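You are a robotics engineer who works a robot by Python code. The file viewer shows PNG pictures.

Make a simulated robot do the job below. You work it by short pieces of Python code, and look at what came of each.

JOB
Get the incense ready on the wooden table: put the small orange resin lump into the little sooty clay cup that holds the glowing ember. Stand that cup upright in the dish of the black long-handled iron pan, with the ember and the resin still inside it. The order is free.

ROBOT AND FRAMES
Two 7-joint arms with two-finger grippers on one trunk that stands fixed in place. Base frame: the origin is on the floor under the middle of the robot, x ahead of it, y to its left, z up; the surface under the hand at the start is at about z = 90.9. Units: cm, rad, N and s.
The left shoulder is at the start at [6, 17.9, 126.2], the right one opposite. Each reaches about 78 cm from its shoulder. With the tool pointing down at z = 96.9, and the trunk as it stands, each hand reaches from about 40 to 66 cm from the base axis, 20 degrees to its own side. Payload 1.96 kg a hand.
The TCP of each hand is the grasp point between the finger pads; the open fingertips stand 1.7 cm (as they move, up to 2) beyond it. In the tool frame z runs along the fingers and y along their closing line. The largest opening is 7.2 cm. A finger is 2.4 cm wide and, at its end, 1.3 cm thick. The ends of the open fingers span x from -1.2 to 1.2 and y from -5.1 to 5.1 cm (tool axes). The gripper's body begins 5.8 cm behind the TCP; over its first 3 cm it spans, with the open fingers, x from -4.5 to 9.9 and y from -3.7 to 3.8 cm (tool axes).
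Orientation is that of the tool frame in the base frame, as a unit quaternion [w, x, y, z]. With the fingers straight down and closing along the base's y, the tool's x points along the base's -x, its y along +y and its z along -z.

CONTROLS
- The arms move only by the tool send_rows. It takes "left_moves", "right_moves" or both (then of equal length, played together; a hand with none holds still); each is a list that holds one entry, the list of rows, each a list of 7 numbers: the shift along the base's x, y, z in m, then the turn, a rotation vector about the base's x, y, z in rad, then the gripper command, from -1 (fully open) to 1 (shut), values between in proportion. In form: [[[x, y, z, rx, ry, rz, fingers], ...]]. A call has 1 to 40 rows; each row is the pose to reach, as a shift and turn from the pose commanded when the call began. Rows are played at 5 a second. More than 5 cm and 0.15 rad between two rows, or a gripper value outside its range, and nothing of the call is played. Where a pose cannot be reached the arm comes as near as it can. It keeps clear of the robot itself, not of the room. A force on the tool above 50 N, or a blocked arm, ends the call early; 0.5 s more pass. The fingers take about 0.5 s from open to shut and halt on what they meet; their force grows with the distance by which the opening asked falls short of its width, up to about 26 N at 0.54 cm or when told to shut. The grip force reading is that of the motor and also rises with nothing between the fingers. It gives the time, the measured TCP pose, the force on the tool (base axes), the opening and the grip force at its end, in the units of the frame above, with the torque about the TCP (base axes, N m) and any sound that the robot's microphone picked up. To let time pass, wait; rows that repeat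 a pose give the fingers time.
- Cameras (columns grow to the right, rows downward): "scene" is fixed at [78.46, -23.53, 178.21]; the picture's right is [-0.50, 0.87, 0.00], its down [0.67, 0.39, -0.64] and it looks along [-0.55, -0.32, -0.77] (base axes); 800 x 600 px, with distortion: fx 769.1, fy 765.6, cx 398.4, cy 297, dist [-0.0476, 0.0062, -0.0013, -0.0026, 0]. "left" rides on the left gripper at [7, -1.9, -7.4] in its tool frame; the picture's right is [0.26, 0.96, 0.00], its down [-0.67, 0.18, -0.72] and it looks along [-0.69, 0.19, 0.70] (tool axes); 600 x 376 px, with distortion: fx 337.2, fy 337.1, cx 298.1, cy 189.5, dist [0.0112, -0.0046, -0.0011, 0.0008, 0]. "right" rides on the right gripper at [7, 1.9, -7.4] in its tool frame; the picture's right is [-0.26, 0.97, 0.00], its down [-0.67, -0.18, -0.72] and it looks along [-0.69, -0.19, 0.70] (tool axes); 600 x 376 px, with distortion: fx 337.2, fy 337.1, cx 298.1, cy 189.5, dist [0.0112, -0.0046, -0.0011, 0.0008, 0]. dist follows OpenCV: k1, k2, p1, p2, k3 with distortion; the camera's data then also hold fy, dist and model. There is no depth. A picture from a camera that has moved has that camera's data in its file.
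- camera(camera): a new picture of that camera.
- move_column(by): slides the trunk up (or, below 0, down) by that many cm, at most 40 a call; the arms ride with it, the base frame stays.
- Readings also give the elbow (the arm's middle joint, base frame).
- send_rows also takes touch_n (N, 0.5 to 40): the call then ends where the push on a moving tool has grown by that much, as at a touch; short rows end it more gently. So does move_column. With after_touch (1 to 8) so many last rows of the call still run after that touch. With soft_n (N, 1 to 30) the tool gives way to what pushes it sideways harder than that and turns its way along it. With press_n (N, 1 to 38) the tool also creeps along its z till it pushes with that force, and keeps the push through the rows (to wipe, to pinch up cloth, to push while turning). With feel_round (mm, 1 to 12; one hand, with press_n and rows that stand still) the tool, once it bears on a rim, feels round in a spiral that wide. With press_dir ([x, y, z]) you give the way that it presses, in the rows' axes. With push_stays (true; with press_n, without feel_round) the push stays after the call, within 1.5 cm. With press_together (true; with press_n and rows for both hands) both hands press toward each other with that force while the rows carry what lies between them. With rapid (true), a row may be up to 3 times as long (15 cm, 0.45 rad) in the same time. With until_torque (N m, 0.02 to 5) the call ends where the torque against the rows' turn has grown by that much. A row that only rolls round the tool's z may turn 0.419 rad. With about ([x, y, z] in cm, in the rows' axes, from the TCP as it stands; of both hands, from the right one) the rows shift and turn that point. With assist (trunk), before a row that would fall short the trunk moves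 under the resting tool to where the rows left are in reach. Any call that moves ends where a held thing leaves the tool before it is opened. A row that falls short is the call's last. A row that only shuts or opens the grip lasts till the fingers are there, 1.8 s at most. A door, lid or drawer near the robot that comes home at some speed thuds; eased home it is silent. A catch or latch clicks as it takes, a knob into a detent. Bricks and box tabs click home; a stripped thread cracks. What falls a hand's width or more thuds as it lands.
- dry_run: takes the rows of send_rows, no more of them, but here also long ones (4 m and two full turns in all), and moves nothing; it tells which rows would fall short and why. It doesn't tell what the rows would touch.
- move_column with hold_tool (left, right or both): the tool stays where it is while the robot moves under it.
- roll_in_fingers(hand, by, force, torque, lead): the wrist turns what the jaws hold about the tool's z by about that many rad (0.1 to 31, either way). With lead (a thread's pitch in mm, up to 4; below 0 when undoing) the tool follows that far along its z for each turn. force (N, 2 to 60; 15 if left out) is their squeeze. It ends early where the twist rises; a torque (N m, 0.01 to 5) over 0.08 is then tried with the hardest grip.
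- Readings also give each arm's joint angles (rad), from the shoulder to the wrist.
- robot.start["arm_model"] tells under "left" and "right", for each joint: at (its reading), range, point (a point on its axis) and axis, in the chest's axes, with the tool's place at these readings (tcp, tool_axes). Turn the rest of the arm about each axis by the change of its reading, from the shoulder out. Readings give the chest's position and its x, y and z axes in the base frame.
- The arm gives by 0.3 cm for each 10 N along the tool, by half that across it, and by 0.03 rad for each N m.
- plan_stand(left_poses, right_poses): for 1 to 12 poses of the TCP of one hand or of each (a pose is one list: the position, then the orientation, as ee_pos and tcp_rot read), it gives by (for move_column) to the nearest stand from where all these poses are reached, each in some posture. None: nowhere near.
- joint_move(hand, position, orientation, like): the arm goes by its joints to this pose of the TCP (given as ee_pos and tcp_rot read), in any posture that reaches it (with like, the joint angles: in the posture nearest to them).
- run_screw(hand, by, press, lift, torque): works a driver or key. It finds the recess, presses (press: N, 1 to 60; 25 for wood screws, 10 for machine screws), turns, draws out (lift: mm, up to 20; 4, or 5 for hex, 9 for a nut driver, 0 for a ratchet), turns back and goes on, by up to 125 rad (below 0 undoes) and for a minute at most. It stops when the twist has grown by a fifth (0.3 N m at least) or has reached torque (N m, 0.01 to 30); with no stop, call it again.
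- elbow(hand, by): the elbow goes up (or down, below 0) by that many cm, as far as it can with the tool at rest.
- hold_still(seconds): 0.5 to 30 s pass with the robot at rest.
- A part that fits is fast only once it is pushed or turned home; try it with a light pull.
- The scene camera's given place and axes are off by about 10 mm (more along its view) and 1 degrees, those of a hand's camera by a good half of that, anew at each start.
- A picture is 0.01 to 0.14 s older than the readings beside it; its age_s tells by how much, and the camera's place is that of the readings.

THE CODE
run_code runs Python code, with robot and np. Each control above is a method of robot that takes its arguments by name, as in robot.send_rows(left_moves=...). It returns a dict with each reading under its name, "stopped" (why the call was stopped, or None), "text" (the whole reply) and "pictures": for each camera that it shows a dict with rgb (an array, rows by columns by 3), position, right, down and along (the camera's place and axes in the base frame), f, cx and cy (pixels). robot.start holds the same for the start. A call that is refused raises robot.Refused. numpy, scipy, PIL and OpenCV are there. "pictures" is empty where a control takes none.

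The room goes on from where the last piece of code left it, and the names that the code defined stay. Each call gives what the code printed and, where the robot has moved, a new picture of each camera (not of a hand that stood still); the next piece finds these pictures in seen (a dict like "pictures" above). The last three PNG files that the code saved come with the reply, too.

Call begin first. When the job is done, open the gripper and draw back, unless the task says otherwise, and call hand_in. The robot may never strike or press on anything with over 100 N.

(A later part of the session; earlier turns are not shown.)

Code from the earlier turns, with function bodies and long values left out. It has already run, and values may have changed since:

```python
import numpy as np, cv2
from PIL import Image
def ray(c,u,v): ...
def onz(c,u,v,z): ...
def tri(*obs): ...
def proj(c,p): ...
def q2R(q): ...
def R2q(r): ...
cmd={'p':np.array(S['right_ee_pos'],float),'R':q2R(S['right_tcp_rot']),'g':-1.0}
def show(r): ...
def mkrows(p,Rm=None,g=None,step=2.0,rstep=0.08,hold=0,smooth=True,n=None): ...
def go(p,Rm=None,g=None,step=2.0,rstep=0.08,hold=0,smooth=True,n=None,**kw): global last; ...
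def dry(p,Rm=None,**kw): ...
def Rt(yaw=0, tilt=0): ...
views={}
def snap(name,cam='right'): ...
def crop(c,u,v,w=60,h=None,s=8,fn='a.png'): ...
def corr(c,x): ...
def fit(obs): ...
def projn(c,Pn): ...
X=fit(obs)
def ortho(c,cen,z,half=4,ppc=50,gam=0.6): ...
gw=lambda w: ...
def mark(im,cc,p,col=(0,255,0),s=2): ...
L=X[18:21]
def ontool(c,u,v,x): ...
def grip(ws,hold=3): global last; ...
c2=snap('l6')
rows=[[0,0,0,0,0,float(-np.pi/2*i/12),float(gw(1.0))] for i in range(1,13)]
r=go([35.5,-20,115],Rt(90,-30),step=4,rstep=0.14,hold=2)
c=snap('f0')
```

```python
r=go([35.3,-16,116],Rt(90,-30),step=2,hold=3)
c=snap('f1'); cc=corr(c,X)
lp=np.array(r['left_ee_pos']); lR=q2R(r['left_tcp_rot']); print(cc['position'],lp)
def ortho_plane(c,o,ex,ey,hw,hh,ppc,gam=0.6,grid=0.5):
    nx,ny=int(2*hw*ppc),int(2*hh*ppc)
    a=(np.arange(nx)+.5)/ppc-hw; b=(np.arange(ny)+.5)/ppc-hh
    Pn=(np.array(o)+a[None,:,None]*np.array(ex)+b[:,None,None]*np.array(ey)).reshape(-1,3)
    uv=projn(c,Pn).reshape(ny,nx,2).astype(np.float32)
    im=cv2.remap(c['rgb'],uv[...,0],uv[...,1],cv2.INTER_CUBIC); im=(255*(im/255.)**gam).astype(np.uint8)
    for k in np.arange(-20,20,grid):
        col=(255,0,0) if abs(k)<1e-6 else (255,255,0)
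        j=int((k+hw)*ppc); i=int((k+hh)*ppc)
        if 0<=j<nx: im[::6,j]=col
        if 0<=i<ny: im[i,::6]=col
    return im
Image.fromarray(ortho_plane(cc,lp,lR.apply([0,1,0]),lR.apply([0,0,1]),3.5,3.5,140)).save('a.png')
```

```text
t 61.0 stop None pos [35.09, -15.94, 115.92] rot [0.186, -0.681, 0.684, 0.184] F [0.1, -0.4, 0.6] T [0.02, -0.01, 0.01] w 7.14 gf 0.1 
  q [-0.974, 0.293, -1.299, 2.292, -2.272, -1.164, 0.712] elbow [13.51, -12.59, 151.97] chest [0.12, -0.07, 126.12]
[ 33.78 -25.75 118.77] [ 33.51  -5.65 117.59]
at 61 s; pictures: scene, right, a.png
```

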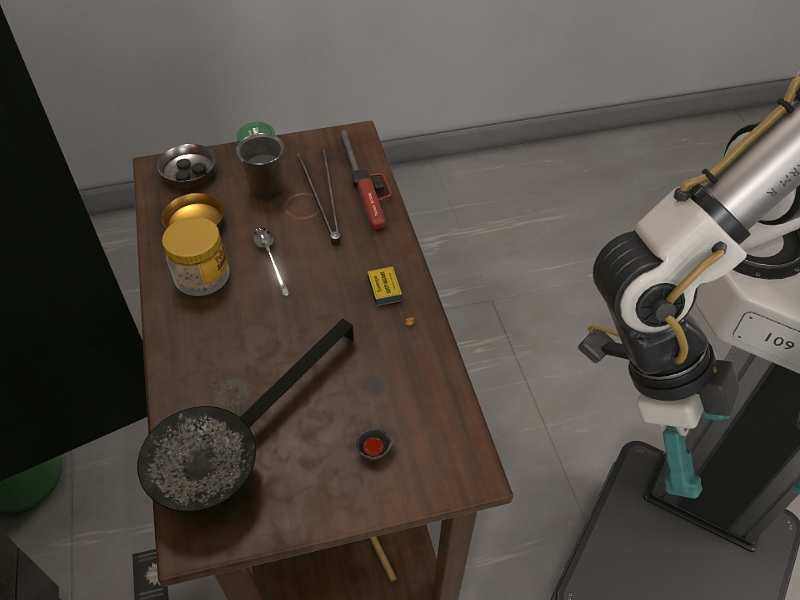

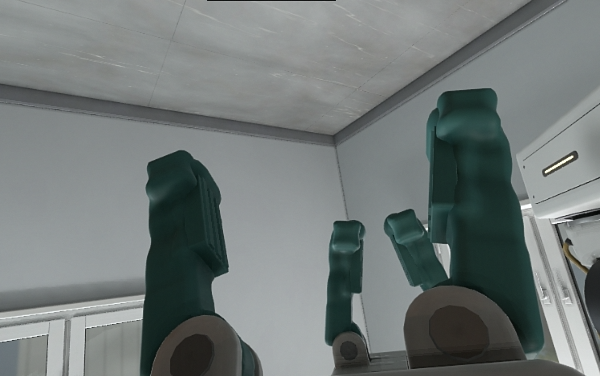

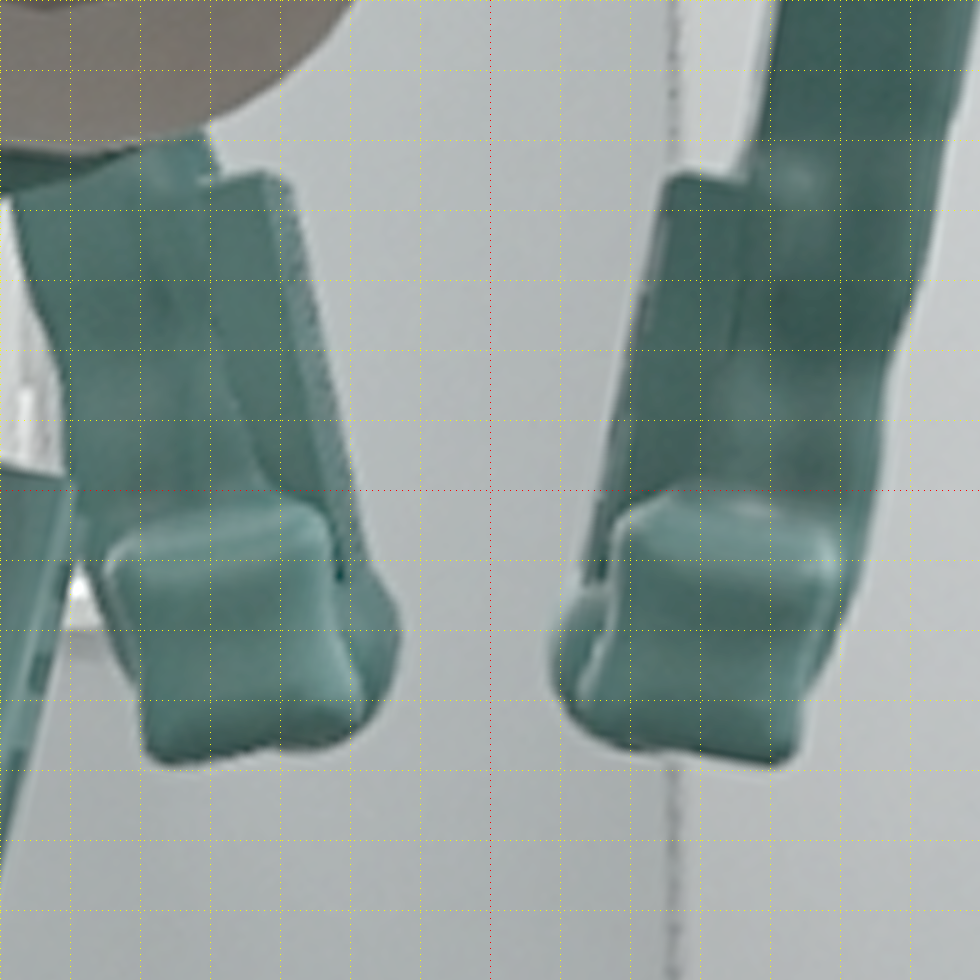

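```python
r=go([35.3,-18,116],Rt(90,-30),step=2,hold=1)
out=[]
for k,(da,w) in enumerate([(np.pi/4,5.0),(np.pi/4,1.0)]):
    rows=[[0,0,0,0,0,float(da*i/6),float(gw(w))] for i in range(1,7)]; rows+=[rows[-1]]*3
    r=robot.send_rows(left_moves=[rows]); print(r['stopped'],r['left_ee_pos'],r['left_tcp_rot'],r['left_grip_width']); last=r
    c=snap('f%d'%(k+2)); cc=corr(c,X); lp=np.array(r['left_ee_pos'])
    out.append(ortho_plane(cc,lp+[0,0 if k==0 else -2,0],[1,0,0],[0,0,-1],4.5 if k==0 else 2.5,3,90))
Image.fromarray(np.hstack(out)).save('a.png')
```

```text
t 61.8 stop None pos [35.16, -18.01, 116.04] rot [0.186, -0.681, 0.684, 0.184] F [0.6, -0.6, -0.1] T [-0.01, -0.03, 0.02] w 7.14 gf 0.1 
  q [-0.881, 0.328, -1.283, 2.269, -2.274, -1.21, 0.651] elbow [14.65, -12.46, 151.45] chest [0.14, -0.1, 126.12]
None [33.54, -5.65, 117.58] [-0.001, 0.382, 0.924, 0.002] 5.06
None [33.52, -5.64, 117.58] [-0.004, -0.002, 1.0, 0.002] 1.03
at 66 s; pictures: scene, right, left, a.png
```

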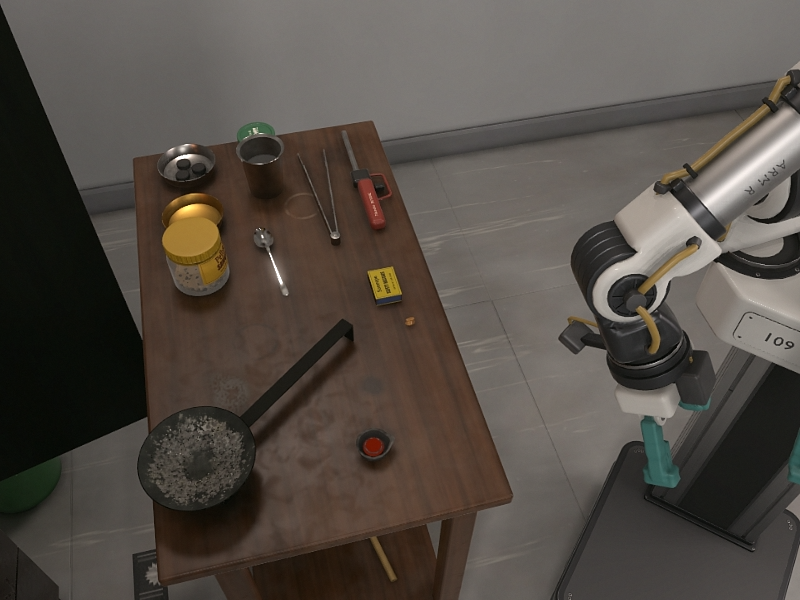

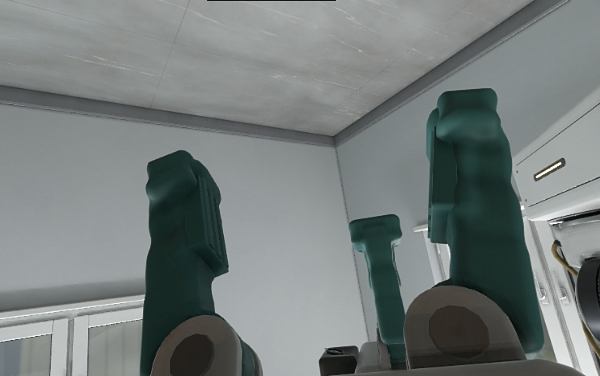

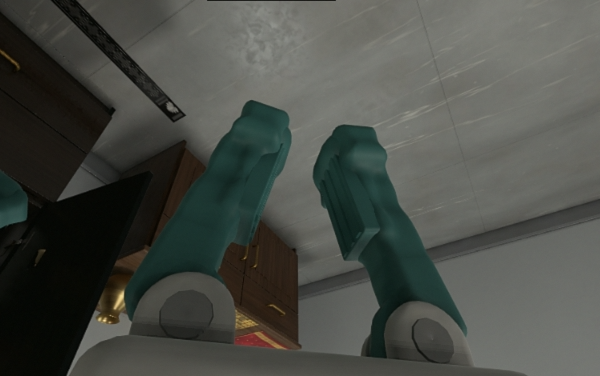

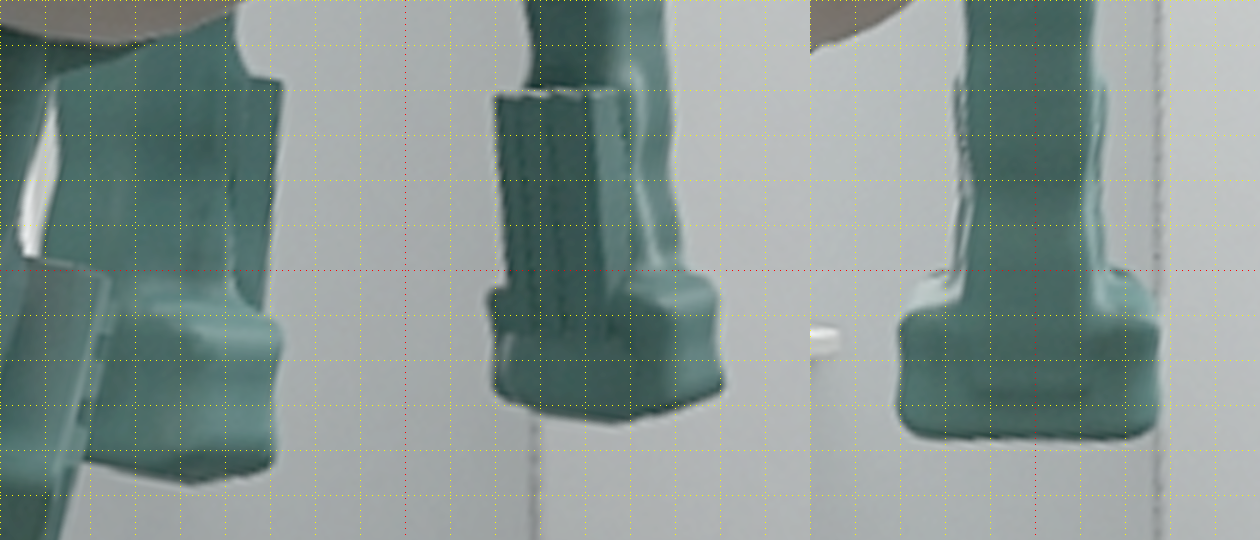

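```python
rows=[[0,0,0,0,0,0,-1.0]]*2
r=robot.send_rows(left_moves=[rows])
r=go([28,-38,112],Rt(40,-15),g=-1,step=4,rstep=0.14)
r=go([15.0,-51.8,101],Rt(-23,-40),step=4,rstep=0.14)
r=go([15.0,-51.8,95.0],step=2,hold=3,touch_n=4)
c=snap('m1'); u,v=proj(corr(c,X),L); crop(c,u,v,30,s=14)
```

```text
t 70.0 stop None pos [27.84, -38.04, 112.0] rot [0.125, -0.337, 0.932, 0.046] F [0.0, -0.2, -0.2] T [0.0, -0.02, 0.01] w 7.14 gf 0.1 
  q [-0.358, 0.532, -1.382, 2.328, -2.168, -1.028, 0.771] elbow [20.48, -16.03, 149.05] chest [0.11, -0.15, 126.14]
t 72.8 stop None pos [14.79, -51.82, 101.0] rot [0.337, 0.187, 0.92, -0.068] F [-0.3, -0.1, -0.6] T [0.01, -0.02, 0.02] w 7.14 gf 0.0 
  q [0.81, 0.935, -0.827, 2.276, -1.222, -1.227, 0.471] elbow [20.07, -36.17, 140.12] chest [0.16, -0.3, 126.12]
t 76.0 stop None pos [14.93, -51.79, 95.09] rot [0.337, 0.186, 0.92, -0.069] F [0.1, 0.7, -0.5] T [-0.01, 0.0, 0.02] w 7.14 gf 0.0 
  q [0.899, 1.129, -0.689, 2.173, -1.072, -1.239, 0.372] elbow [20.5, -39.27, 135.19] chest [0.17, -0.29, 126.12]
a.png origin 290 86 scale 14
at 76 s; pictures: scene, right, left, a.png
```

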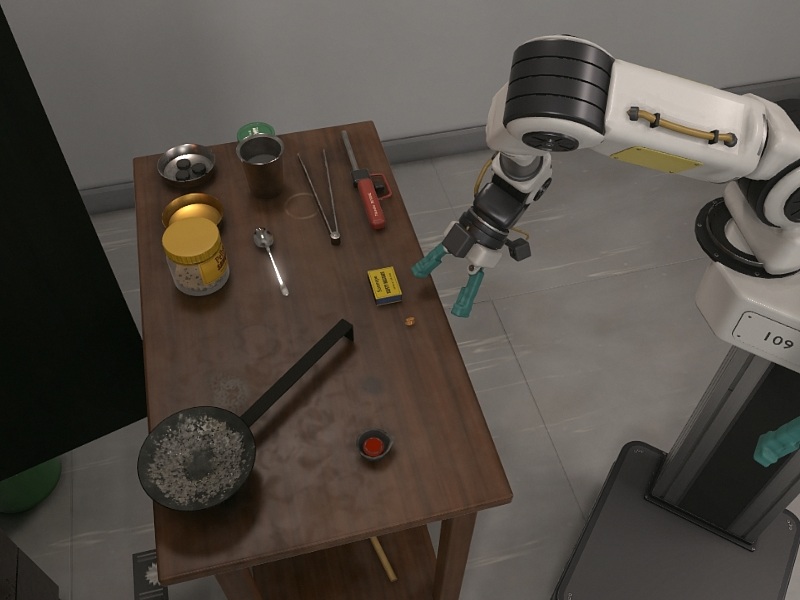

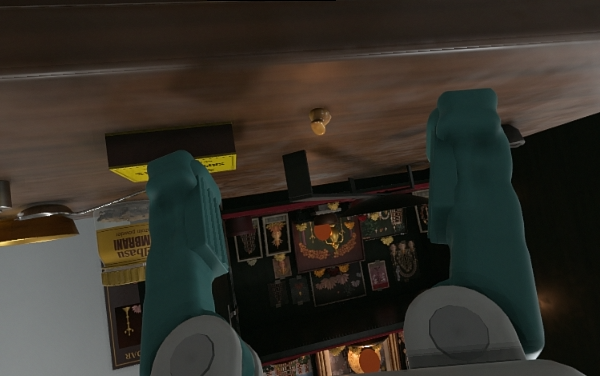

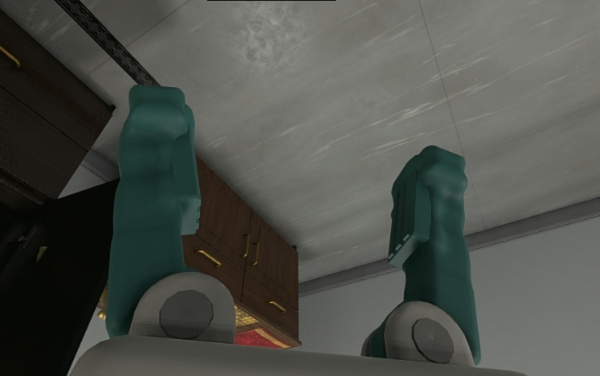

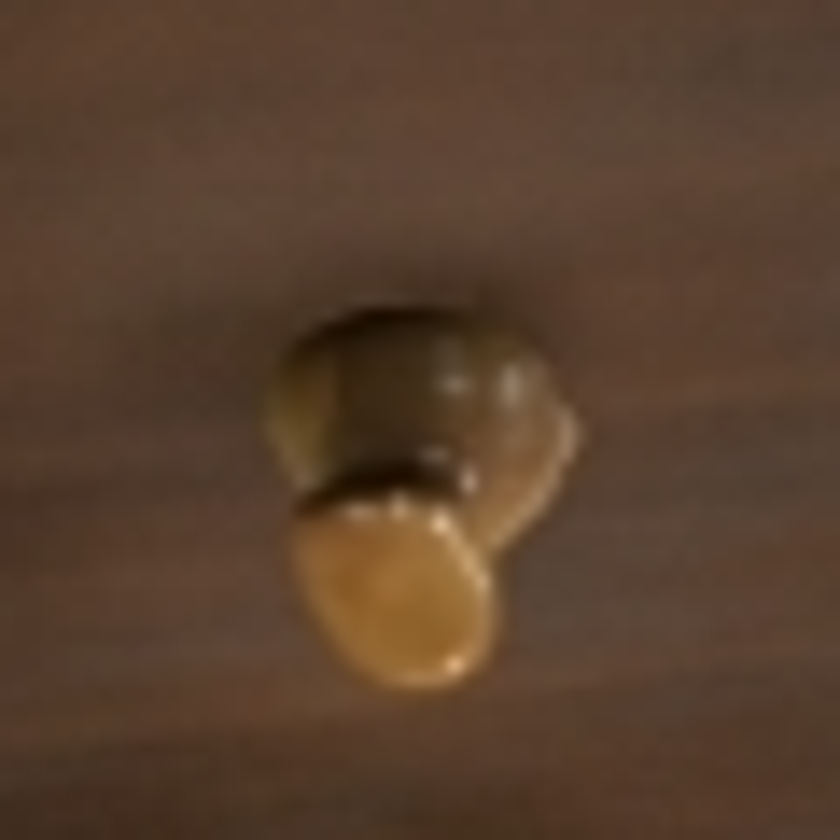

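```python
r=go([15.0,-51.8,101],step=2.5)
ims=[]
for i,(p,y) in enumerate([([20.1,-53.9,98],-23),([20.1,-53.9,99.5],67),([20.1,-53.9,99.5],157)]):
    r=go(p,Rt(y),step=3,rstep=0.14,hold=3)
    c=snap('n%d'%i); ims.append(ortho(corr(c,X),L,91.75,half=1.5,ppc=150,gam=0.7))
Image.fromarray(np.hstack(ims)).save('a.png')
Image.fromarray(np.hstack([ortho(corr(views[k],X),L,91.75,half=1.5,ppc=150,gam=0.7) for k in('m0','m1')])).save('b.png')
```

```text
t 77.2 stop None pos [14.86, -51.72, 101.07] rot [0.336, 0.187, 0.921, -0.069] F [0.2, 0.1, -0.2] T [-0.02, 0.02, 0.0] w 7.14 gf 0.0 
  q [0.815, 0.93, -0.82, 2.279, -1.222, -1.216, 0.466] elbow [20.03, -36.29, 140.56] chest [0.16, -0.27, 126.11]
t 79.5 stop None pos [20.09, -53.9, 98.01] rot [0.001, 0.198, 0.98, -0.003] F [0.1, 0.9, 0.1] T [0.01, -0.01, 0.01] w 7.14 gf 0.0 
  q [0.384, 1.127, -0.963, 1.909, -1.869, -0.885, 1.494] elbow [28.24, -29.92, 135.85] chest [0.17, -0.17, 126.05]
t 83.6 stop None pos [20.01, -53.92, 99.51] rot [0.001, -0.549, 0.836, 0.002] F [0.7, 0.0, -0.7] T [0.04, 0.0, 0.01] w 7.14 gf 0.1 
  q [0.478, 0.974, -0.85, 1.92, -2.072, -0.791, 0.023] elbow [25.8, -30.92, 139.46] chest [0.17, -0.17, 126.05]
t 87.7 stop None pos [20.04, -53.96, 99.49] rot [-0.002, 0.979, -0.202, -0.003] F [0.3, -0.1, 0.8] T [-0.04, -0.01, -0.01] w 7.14 gf 0.1 
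  q [0.691, 0.827, -0.586, 1.915, -2.389, -0.639, -1.354] elbow [21.54, -33.49, 142.02] chest [0.2, -0.31, 126.06]
at 88 s; pictures: scene, right, a.png, b.png
```

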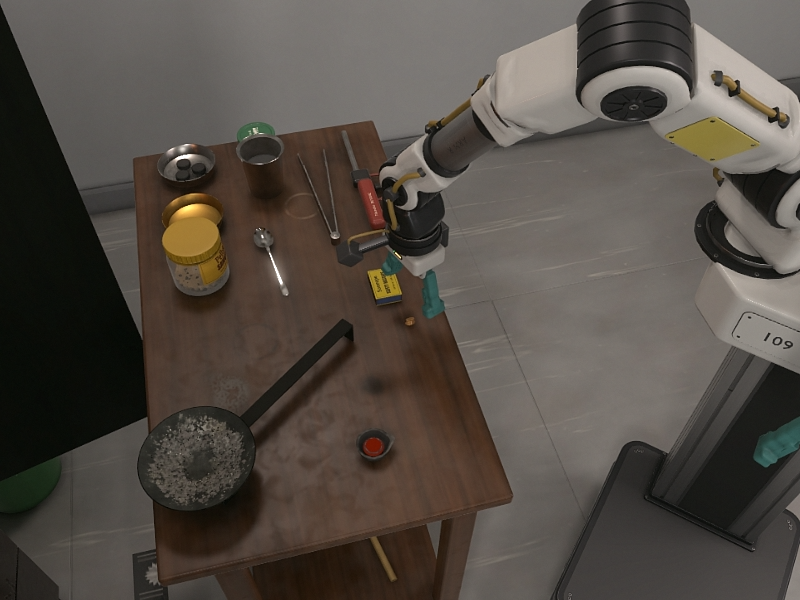

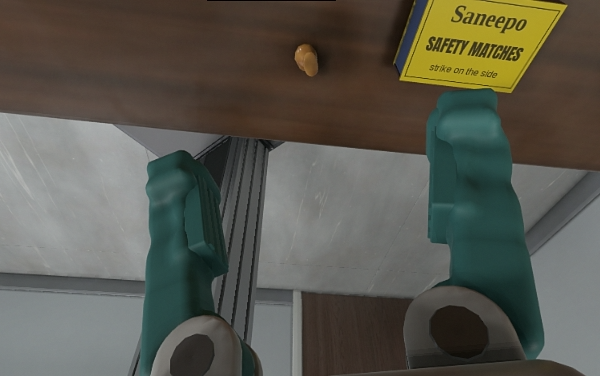

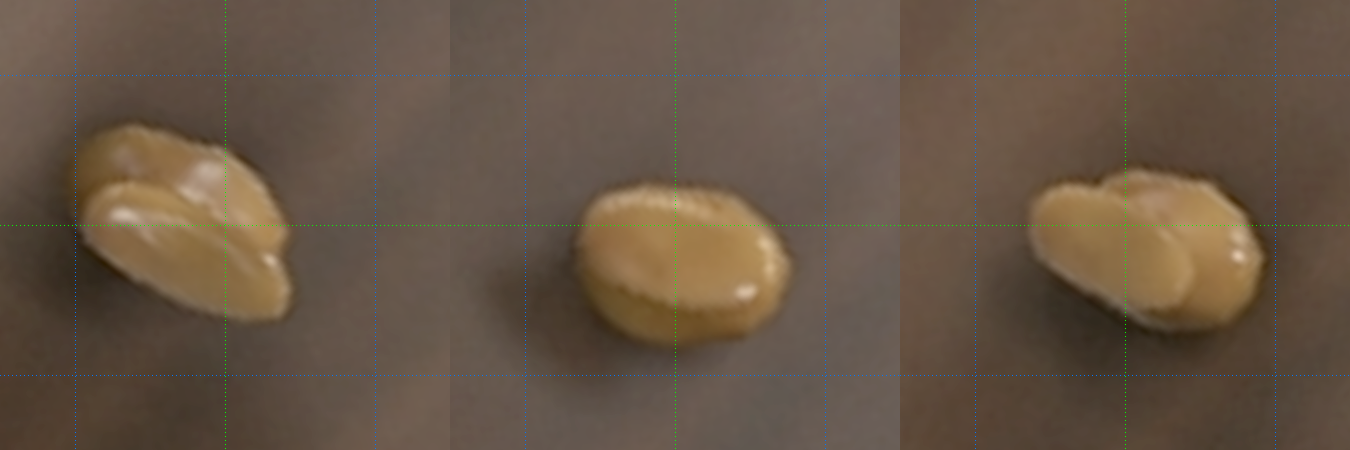

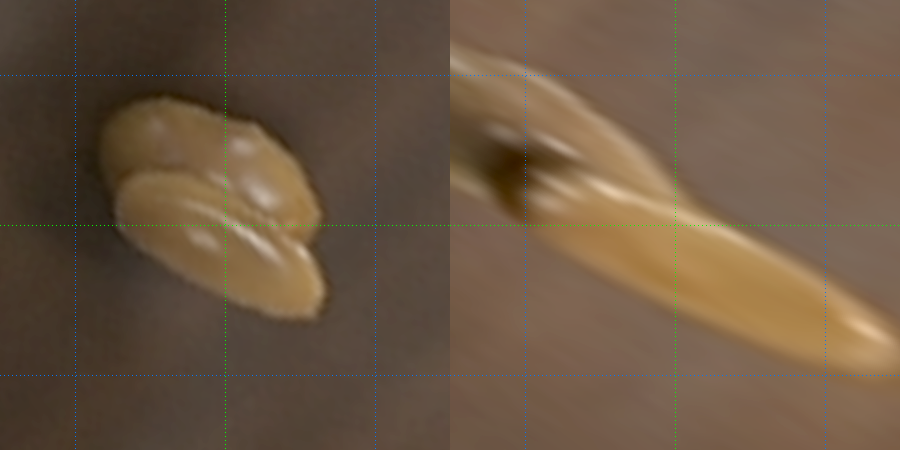

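```python
r=go([20.05,-54.02,99.5],Rt(65),step=3,rstep=0.14)
r=go([20.05,-54.02,98],Rt(-27),g=gw(2.2),step=3,rstep=0.14)
r=go([20.05,-54.02,93.5],step=1.2,hold=3)
c=snap('n3')
def toolview(c,z,half=1.6,ppc=150):
    cc=corr(c,X); return ortho_plane(cc,c['tcp']+c['R'].apply([0,0,z]),c['R'].apply([0,1,0]),c['R'].apply([-1,0,0]),half,half,ppc,gam=0.55)
r=go([20.05,-54.02,92.6],n=9,smooth=False,touch_n=2.5)
c2=snap('n4')
Image.fromarray(np.hstack([toolview(k,k['tcp'][2]-91.78) for k in(c,c2)])).save('a.png')
```

```text
t 91.6 stop None pos [19.96, -54.11, 99.67] rot [0.003, -0.537, 0.844, 0.002] F [0.8, -0.5, -0.3] T [-0.01, 0.02, 0.0] w 7.14 gf 0.1 
  q [0.482, 0.979, -0.852, 1.913, -2.07, -0.799, 0.049] elbow [25.56, -31.29, 139.42] chest [0.03, -0.13, 126.06]
t 95.4 stop None pos [19.83, -54.0, 98.08] rot [0.001, 0.233, 0.972, -0.001] F [0.0, 0.4, -0.5] T [0.01, 0.0, 0.01] w 2.2 gf 0.0 
  q [0.372, 1.15, -0.986, 1.906, -1.848, -0.913, 1.557] elbow [28.66, -29.79, 135.66] chest [0.17, -0.19, 126.07]
t 97.2 stop None pos [19.89, -54.01, 93.5] rot [0.0, 0.233, 0.972, -0.001] F [-0.1, -0.4, 0.4] T [-0.04, 0.0, 0.01] w 2.2 gf 0.1 
  q [0.431, 1.25, -0.895, 1.843, -1.759, -0.853, 1.522] elbow [28.95, -31.3, 132.7] chest [0.18, -0.19, 126.07]
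NOT AS PLANNED: time_s: 99.6
left_ee_pos: [33.48, -5.63, 117.73]
left_tcp_rot: [0.002, -0.001, 1.0, 0.001]
left_force: [0.5, 0.2, 0.4]
left_ft_torque: [-0.01, -0.02, -0.04]
left_grip_width: 7.19
left_finger_force: 0.0
left_joint angles: [-0.649, 0.19, 0.063, 2.0, -0.019, 0.949, 0.726]
left_elbow: [12.42, 12.51, 151.77]
right_ee_pos: [20.0, -54.03, 92.92]
right_tcp_rot: [0.0, 0.233, 0.972, -0.001]
right_force: [-1.0, 0.1, 0.7]
right_ft_torque: [0.04, 0.0, 0.05]
right_grip_width: 2.15
right_finger_force: 0.0
right_joint angles: [0.438, 1.265, -0.883, 1.831, -1.749, -0.845, 1.518]
right_elbow: [28.66, -31.53, 132.13]
right joints allow a turn about the tool's z of: [1.396, -5.061]
trunk travel left (down, up): [-80.6, 18.4]
chest position: [0.17, -0.18, 126.06]
chest axes: [[1.0, 0.0, -0.0011], [0.0, 1.0, 0.0015], [0.0011, -0.0015, 1.0]]
stopped in row 9 (right hand): the force on the tool changed by as much as was asked; the commanded pose now lies on the row's line, as far along as the tool got
t 99.6 stop stopped in row 9 (right hand): the force on the tool changed by as much as was asked; the commanded pose now lies on the row's line, as far along as the tool got pos [20.0, -54.03, 92.92] rot [0.0, 0.233, 0.972, -0.001] F [-1.0, 0.1, 0.7] T [0.04, 0.0, 0.05] w 2.15 gf 0.0 
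  q [0.438, 1.265, -0.883, 1.831, -1.749, -0.845, 1.518] elbow [28.66, -31.53, 132.13] chest [0.17, -0.18, 126.06]
at 100 s; pictures: scene, right, a.png
```

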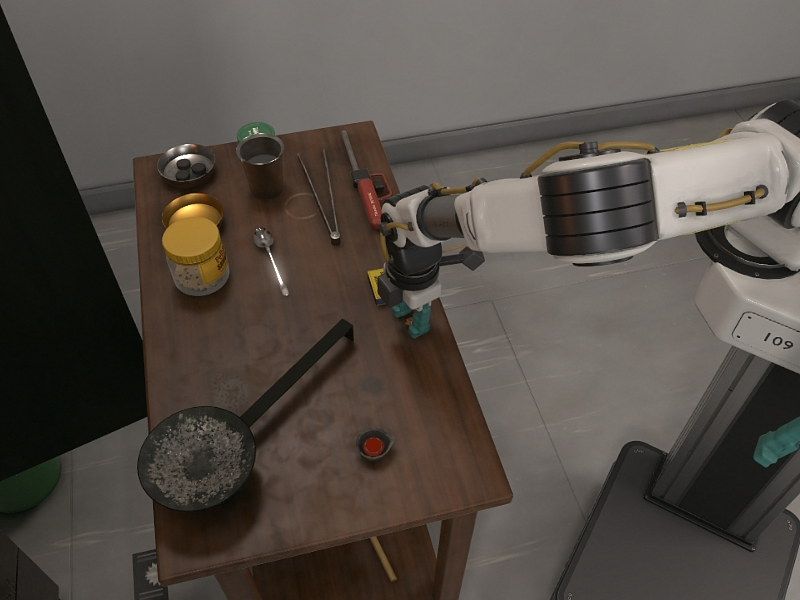

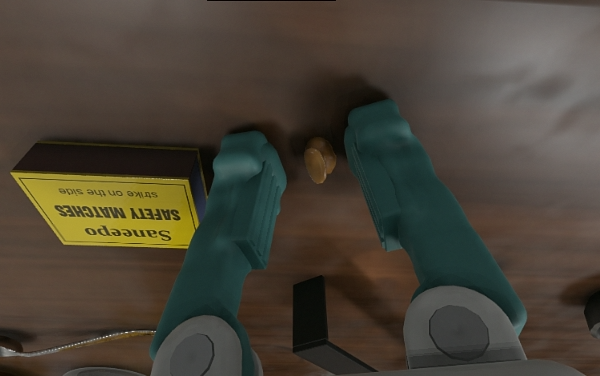

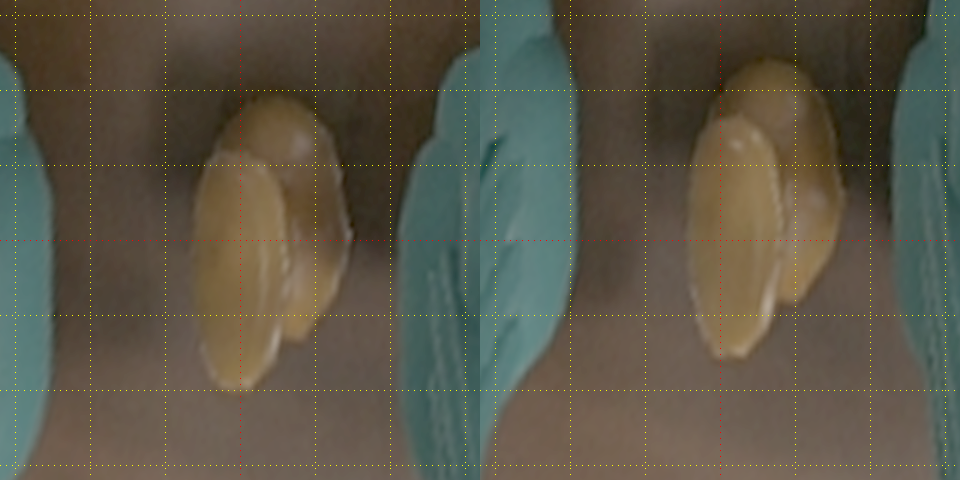

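```python
r=go(cmd['p']+[0.09,-0.045,-0.05],n=2,hold=2)
r=grip([1.8,1.4,1.05]); c=snap('n5')
r=grip([0.7]); c2=snap('n6')
Image.fromarray(np.hstack([toolview(k,1.14) for k in(c,c2)])).save('a.png')
```

```text
t 100.5 stop None pos [20.0, -54.03, 92.92] rot [0.0, 0.233, 0.972, 0.0] F [-1.1, 0.8, 2.3] T [0.03, 0.0, -0.01] w 2.15 gf 0.1 
  q [0.44, 1.267, -0.883, 1.829, -1.749, -0.846, 1.52] elbow [28.66, -31.53, 132.13] chest [0.14, -0.15, 126.07]
t 102.9 stop None pos [20.06, -54.15, 93.04] rot [0.0, 0.233, 0.972, -0.002] F [-0.8, 0.6, 5.8] T [0.01, 0.01, -0.03] w 0.91 gf 1.9 
  q [0.436, 1.264, -0.885, 1.831, -1.749, -0.845, 1.522] elbow [28.79, -31.48, 132.1] chest [0.13, -0.14, 126.03]
t 104.1 stop None pos [20.1, -54.16, 93.03] rot [0.001, 0.233, 0.973, -0.001] F [-1.8, -0.3, 6.5] T [-0.01, -0.01, -0.02] w 0.89 gf 16.6 
  q [0.435, 1.265, -0.885, 1.829, -1.751, -0.845, 1.524] elbow [28.79, -31.48, 132.1] chest [0.14, -0.15, 126.03]
at 104 s; pictures: scene, right, a.png
```

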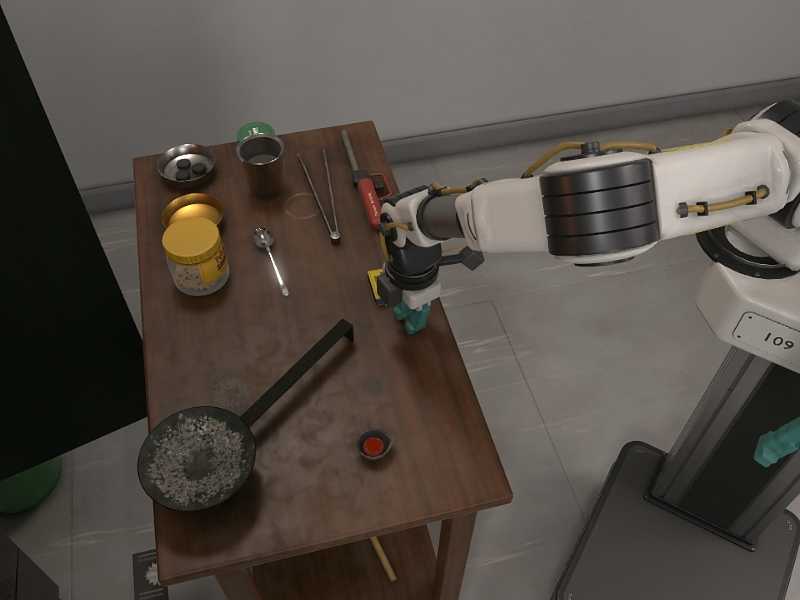

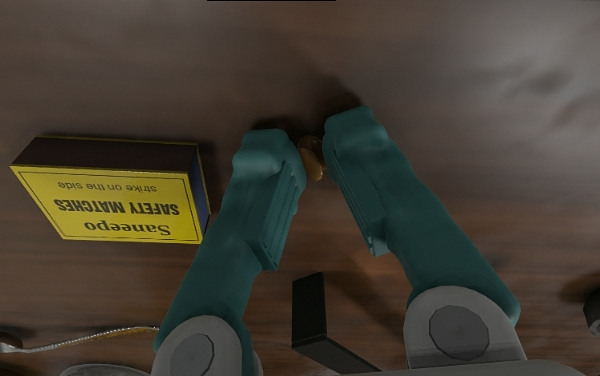

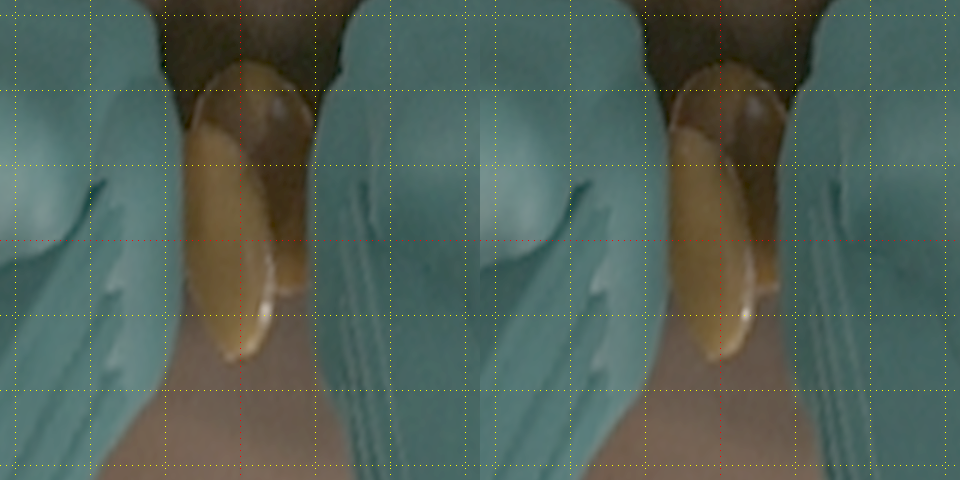

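```python
r=go(cmd['p']+[0,0,0.5],n=6,hold=4); c=snap('n7')
if not r['stopped']:
    r=go(cmd['p']+[0,0,0.6],n=6,hold=6)
c2=snap('n8')
Image.fromarray(np.hstack([toolview(k,1.14) for k in(c,c2)])).save('a.png')
```

```text
NOT AS PLANNED: time_s: 106.1
left_ee_pos: [33.43, -5.7, 117.69]
left_tcp_rot: [0.002, -0.001, 1.0, 0.001]
left_force: [-0.5, 0.4, -0.7]
left_mean force: [0.41, -0.3, -0.65]
left_ft_torque: [-0.01, 0.01, 0.01]
left_grip_width: 7.19
left_finger_force: 0.0
left_joint angles: [-0.649, 0.19, 0.063, 2.0, -0.019, 0.951, 0.726]
left_elbow: [12.41, 12.44, 152.06]
right_ee_pos: [20.03, -54.06, 93.63]
right_tcp_rot: [0.001, 0.233, 0.973, -0.002]
right_force: [-0.5, 0.8, 1.2]
right_mean force: [-0.26, 0.42, 7.57]
right_ft_torque: [-0.06, 0.03, 0.0]
right_grip_width: 0.61
right_finger_force: 0.1
right_joint angles: [0.426, 1.248, -0.899, 1.845, -1.759, -0.852, 1.524]
right_elbow: [28.81, -30.87, 132.49]
right joints allow a turn about the tool's z of: [1.396, -5.061]
trunk travel left (down, up): [-80.6, 18.4]
chest position: [0.17, -0.18, 126.02]
chest axes: [[1.0, 0.0, -0.0011], [0.0, 1.0, 0.0014], [0.0011, -0.0014, 1.0]]
stopped in row 8 (right hand): the held thing left the tool; the commanded pose is now the measured one
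t 106.1 stop stopped in row 8 (right hand): the held thing left the tool; the commanded pose is now the measured one pos [20.03, -54.06, 93.63] rot [0.001, 0.233, 0.973, -0.002] F [-0.5, 0.8, 1.2] T [-0.06, 0.03, 0.0] w 0.61 gf 0.1 
  q [0.426, 1.248, -0.899, 1.845, -1.759, -0.852, 1.524] elbow [28.81, -30.87, 132.49] chest [0.17, -0.18, 126.02]
at 106 s; pictures: scene, right, a.png
```

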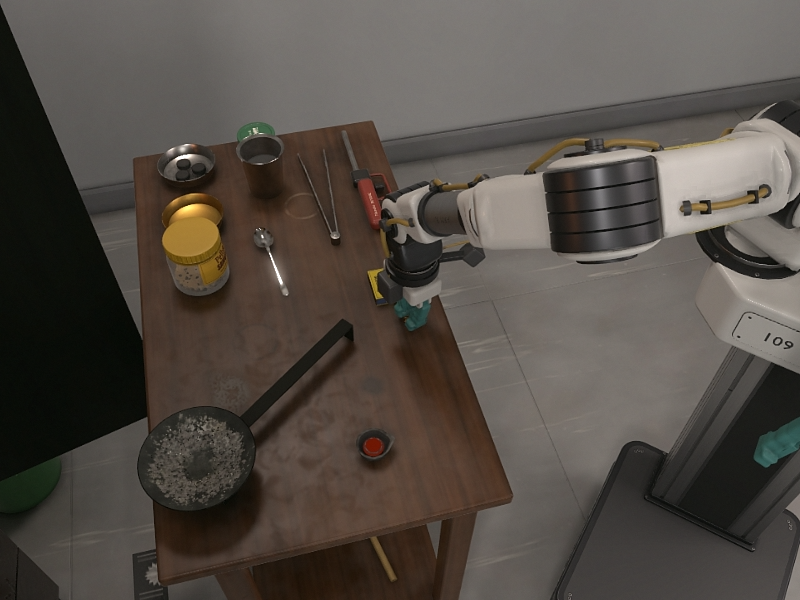

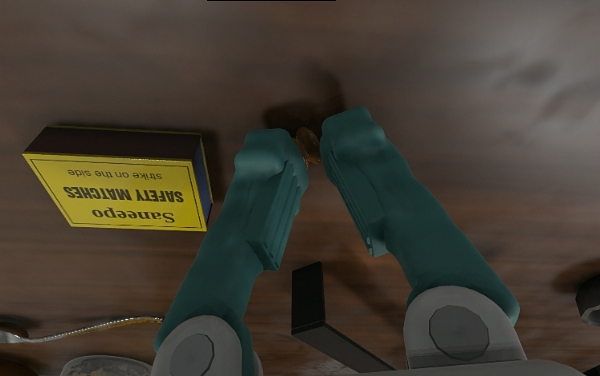

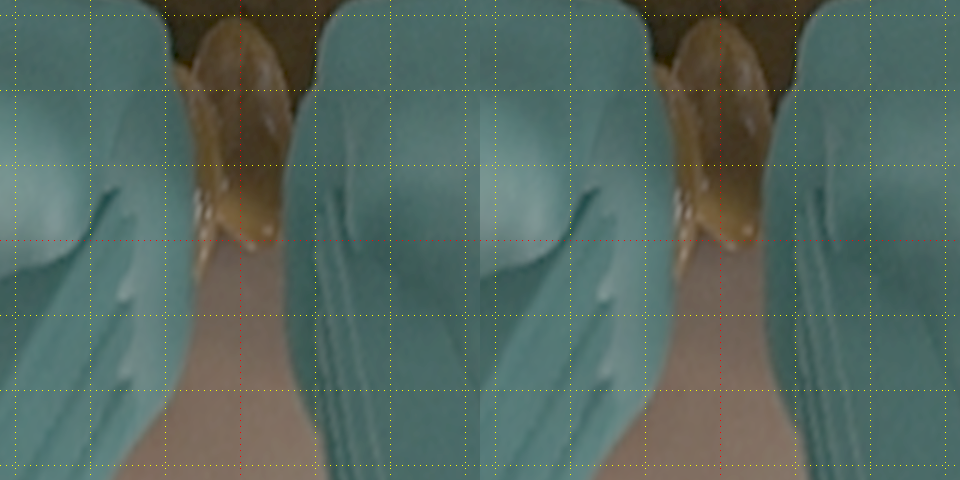

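```python
r=go(cmd['p']+[0,0,1.2],n=6,hold=1)
r=go([20.05,-54.05,96],g=gw(5),hold=3)
c=snap('o0')
r=go([15.2,-51.5,99],Rt(-27,-40),g=-1,step=3,rstep=0.14)
r=go([15.2,-51.5,94.6],step=2,hold=3,touch_n=4)
c2=snap('o1'); u,v=proj(corr(c2,X),L); crop(c2,u,v,30,s=12,fn='b.png')
Image.fromarray(toolview(c,c['tcp'][2]-91.5)).save('a.png')
```

```text
t 107.7 stop None pos [20.08, -54.23, 94.83] rot [0.001, 0.233, 0.973, -0.001] F [-0.1, -0.6, 0.0] T [0.01, -0.03, 0.03] w 0.61 gf 0.1 
  q [0.412, 1.225, -0.92, 1.859, -1.78, -0.869, 1.534] elbow [28.9, -30.72, 133.19] chest [0.15, -0.22, 126.05]
t 108.6 stop None pos [20.1, -54.17, 96.05] rot [0.0, 0.233, 0.972, -0.001] F [-0.6, 0.2, 0.0] T [0.01, -0.03, -0.01] w 5.0 gf 0.0 
  q [0.396, 1.199, -0.946, 1.878, -1.803, -0.887, 1.541] elbow [28.85, -30.29, 133.94] chest [0.15, -0.24, 126.05]
t 110.6 stop None pos [15.23, -51.52, 99.06] rot [0.333, 0.22, 0.913, -0.081] F [-0.4, -0.8, 0.9] T [0.04, -0.03, -0.01] w 7.18 gf 0.2 
  q [0.798, 0.997, -0.784, 2.288, -1.091, -1.216, 0.463] elbow [20.97, -36.85, 138.84] chest [0.04, -0.21, 125.9]
t 113.1 stop None pos [15.19, -51.38, 94.5] rot [0.333, 0.221, 0.913, -0.081] F [0.7, -0.1, -0.6] T [-0.02, -0.01, -0.02] w 7.18 gf 0.0 
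  q [0.862, 1.141, -0.684, 2.203, -0.984, -1.23, 0.398] elbow [21.24, -38.76, 134.37] chest [0.04, -0.21, 125.9]
b.png origin 291 98 scale 12
at 113 s; pictures: scene, right, b.png, a.png
```

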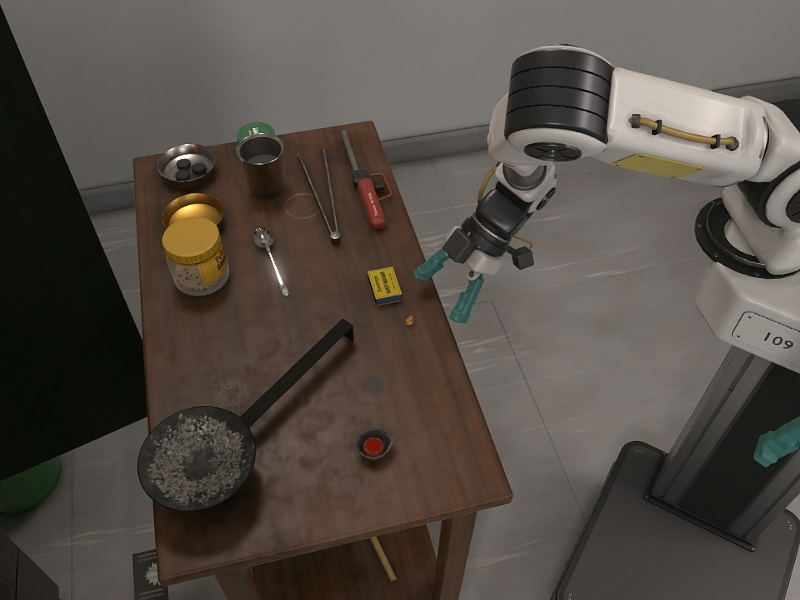

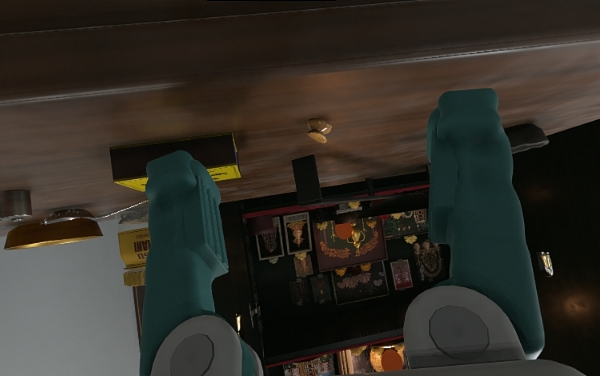

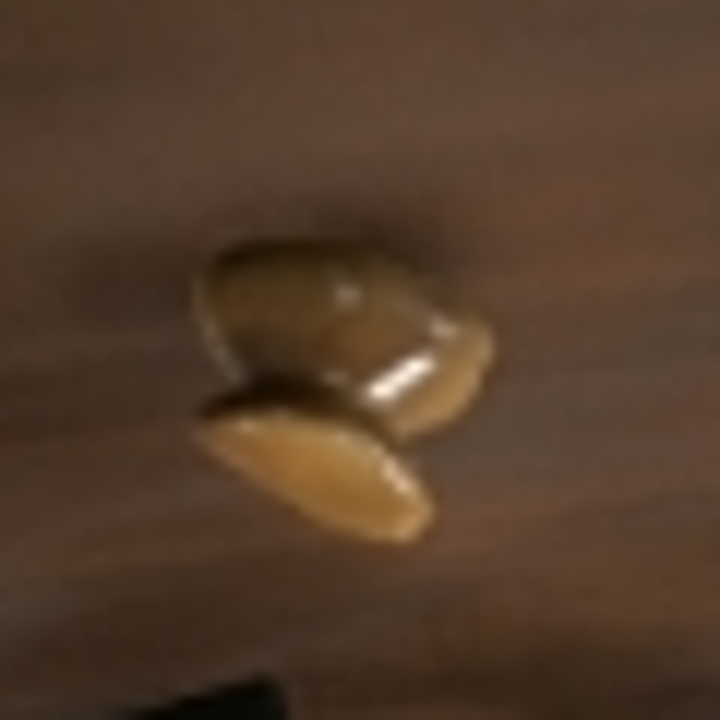

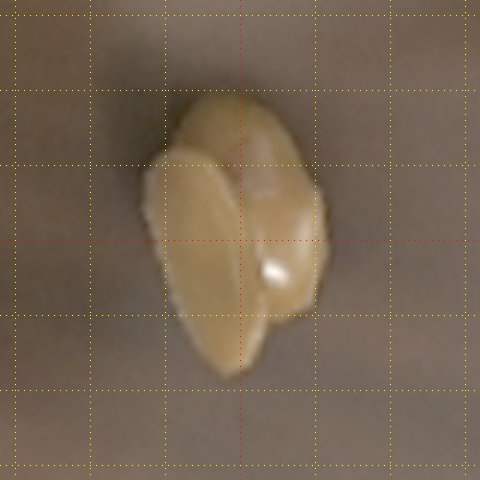

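```python
r=go([15.2,-51.5,99],step=2.5)
dry([21.2,-49,99],Rt(-100,-40),step=3,rstep=0.14)
```

```text
t 114.2 stop None pos [15.28, -51.59, 99.03] rot [0.331, 0.22, 0.914, -0.08] F [1.1, 0.0, 0.7] T [0.01, 0.01, 0.0] w 7.18 gf 0.1 
  q [0.803, 0.993, -0.777, 2.286, -1.094, -1.21, 0.463] elbow [20.66, -36.93, 138.88] chest [0.04, -0.22, 125.89]
every row is in reach
at 114 s; pictures: scene, right
```

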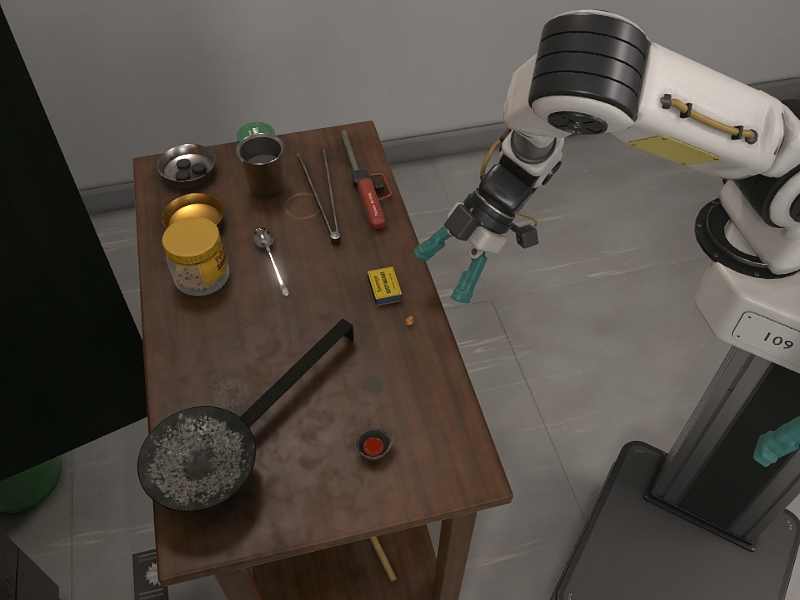

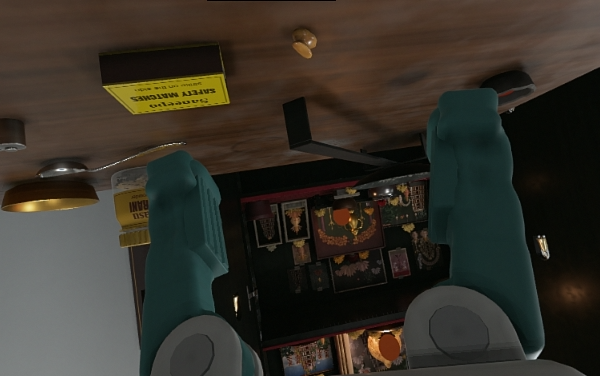

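```python
snap('o2')
r=go([21.2,-49,99],Rt(-100,-40),step=3,rstep=0.14,hold=2); snap('o3')
r=go([21.2,-49,94.6],step=2,hold=3,touch_n=4)
c2=snap('o4'); cc=corr(c2,X)
d=np.array([20.0,-54,91.4])-cc['position']; d/=np.linalg.norm(d); ex=np.cross(d,[0,0,1]); ex/=np.linalg.norm(ex); ey=np.cross(d,ex)
print(cc['position'],d,ex,ey)
Image.fromarray(ortho_plane(cc,[20.0,-54,91.4],ex,ey,1.5,1.5,280,gam=0.6)).save('a.png')
```

```text
t 117.6 stop None pos [21.28, -49.06, 98.91] rot [0.219, 0.719, 0.606, -0.26] F [0.8, 0.2, -0.3] T [0.0, 0.0, 0.01] w 7.18 gf 0.0 
  q [0.108, 0.89, -0.668, 2.37, 0.536, -0.293, 0.703] elbow [28.3, -22.46, 140.79] chest [0.24, -0.19, 126.01]
t 120.1 stop None pos [21.23, -49.09, 94.51] rot [0.219, 0.719, 0.605, -0.262] F [0.4, 0.0, 0.0] T [0.02, 0.0, 0.01] w 7.18 gf 0.0 
  q [0.195, 1.045, -0.557, 2.281, 0.546, -0.375, 0.761] elbow [30.0, -24.62, 136.88] chest [0.25, -0.19, 126.01]
[ 24.09 -38.98  95.53] [-0.25 -0.93 -0.26] [-0.96  0.26  0.  ] [ 0.07  0.25 -0.97]
at 120 s; pictures: scene, right, a.png
```

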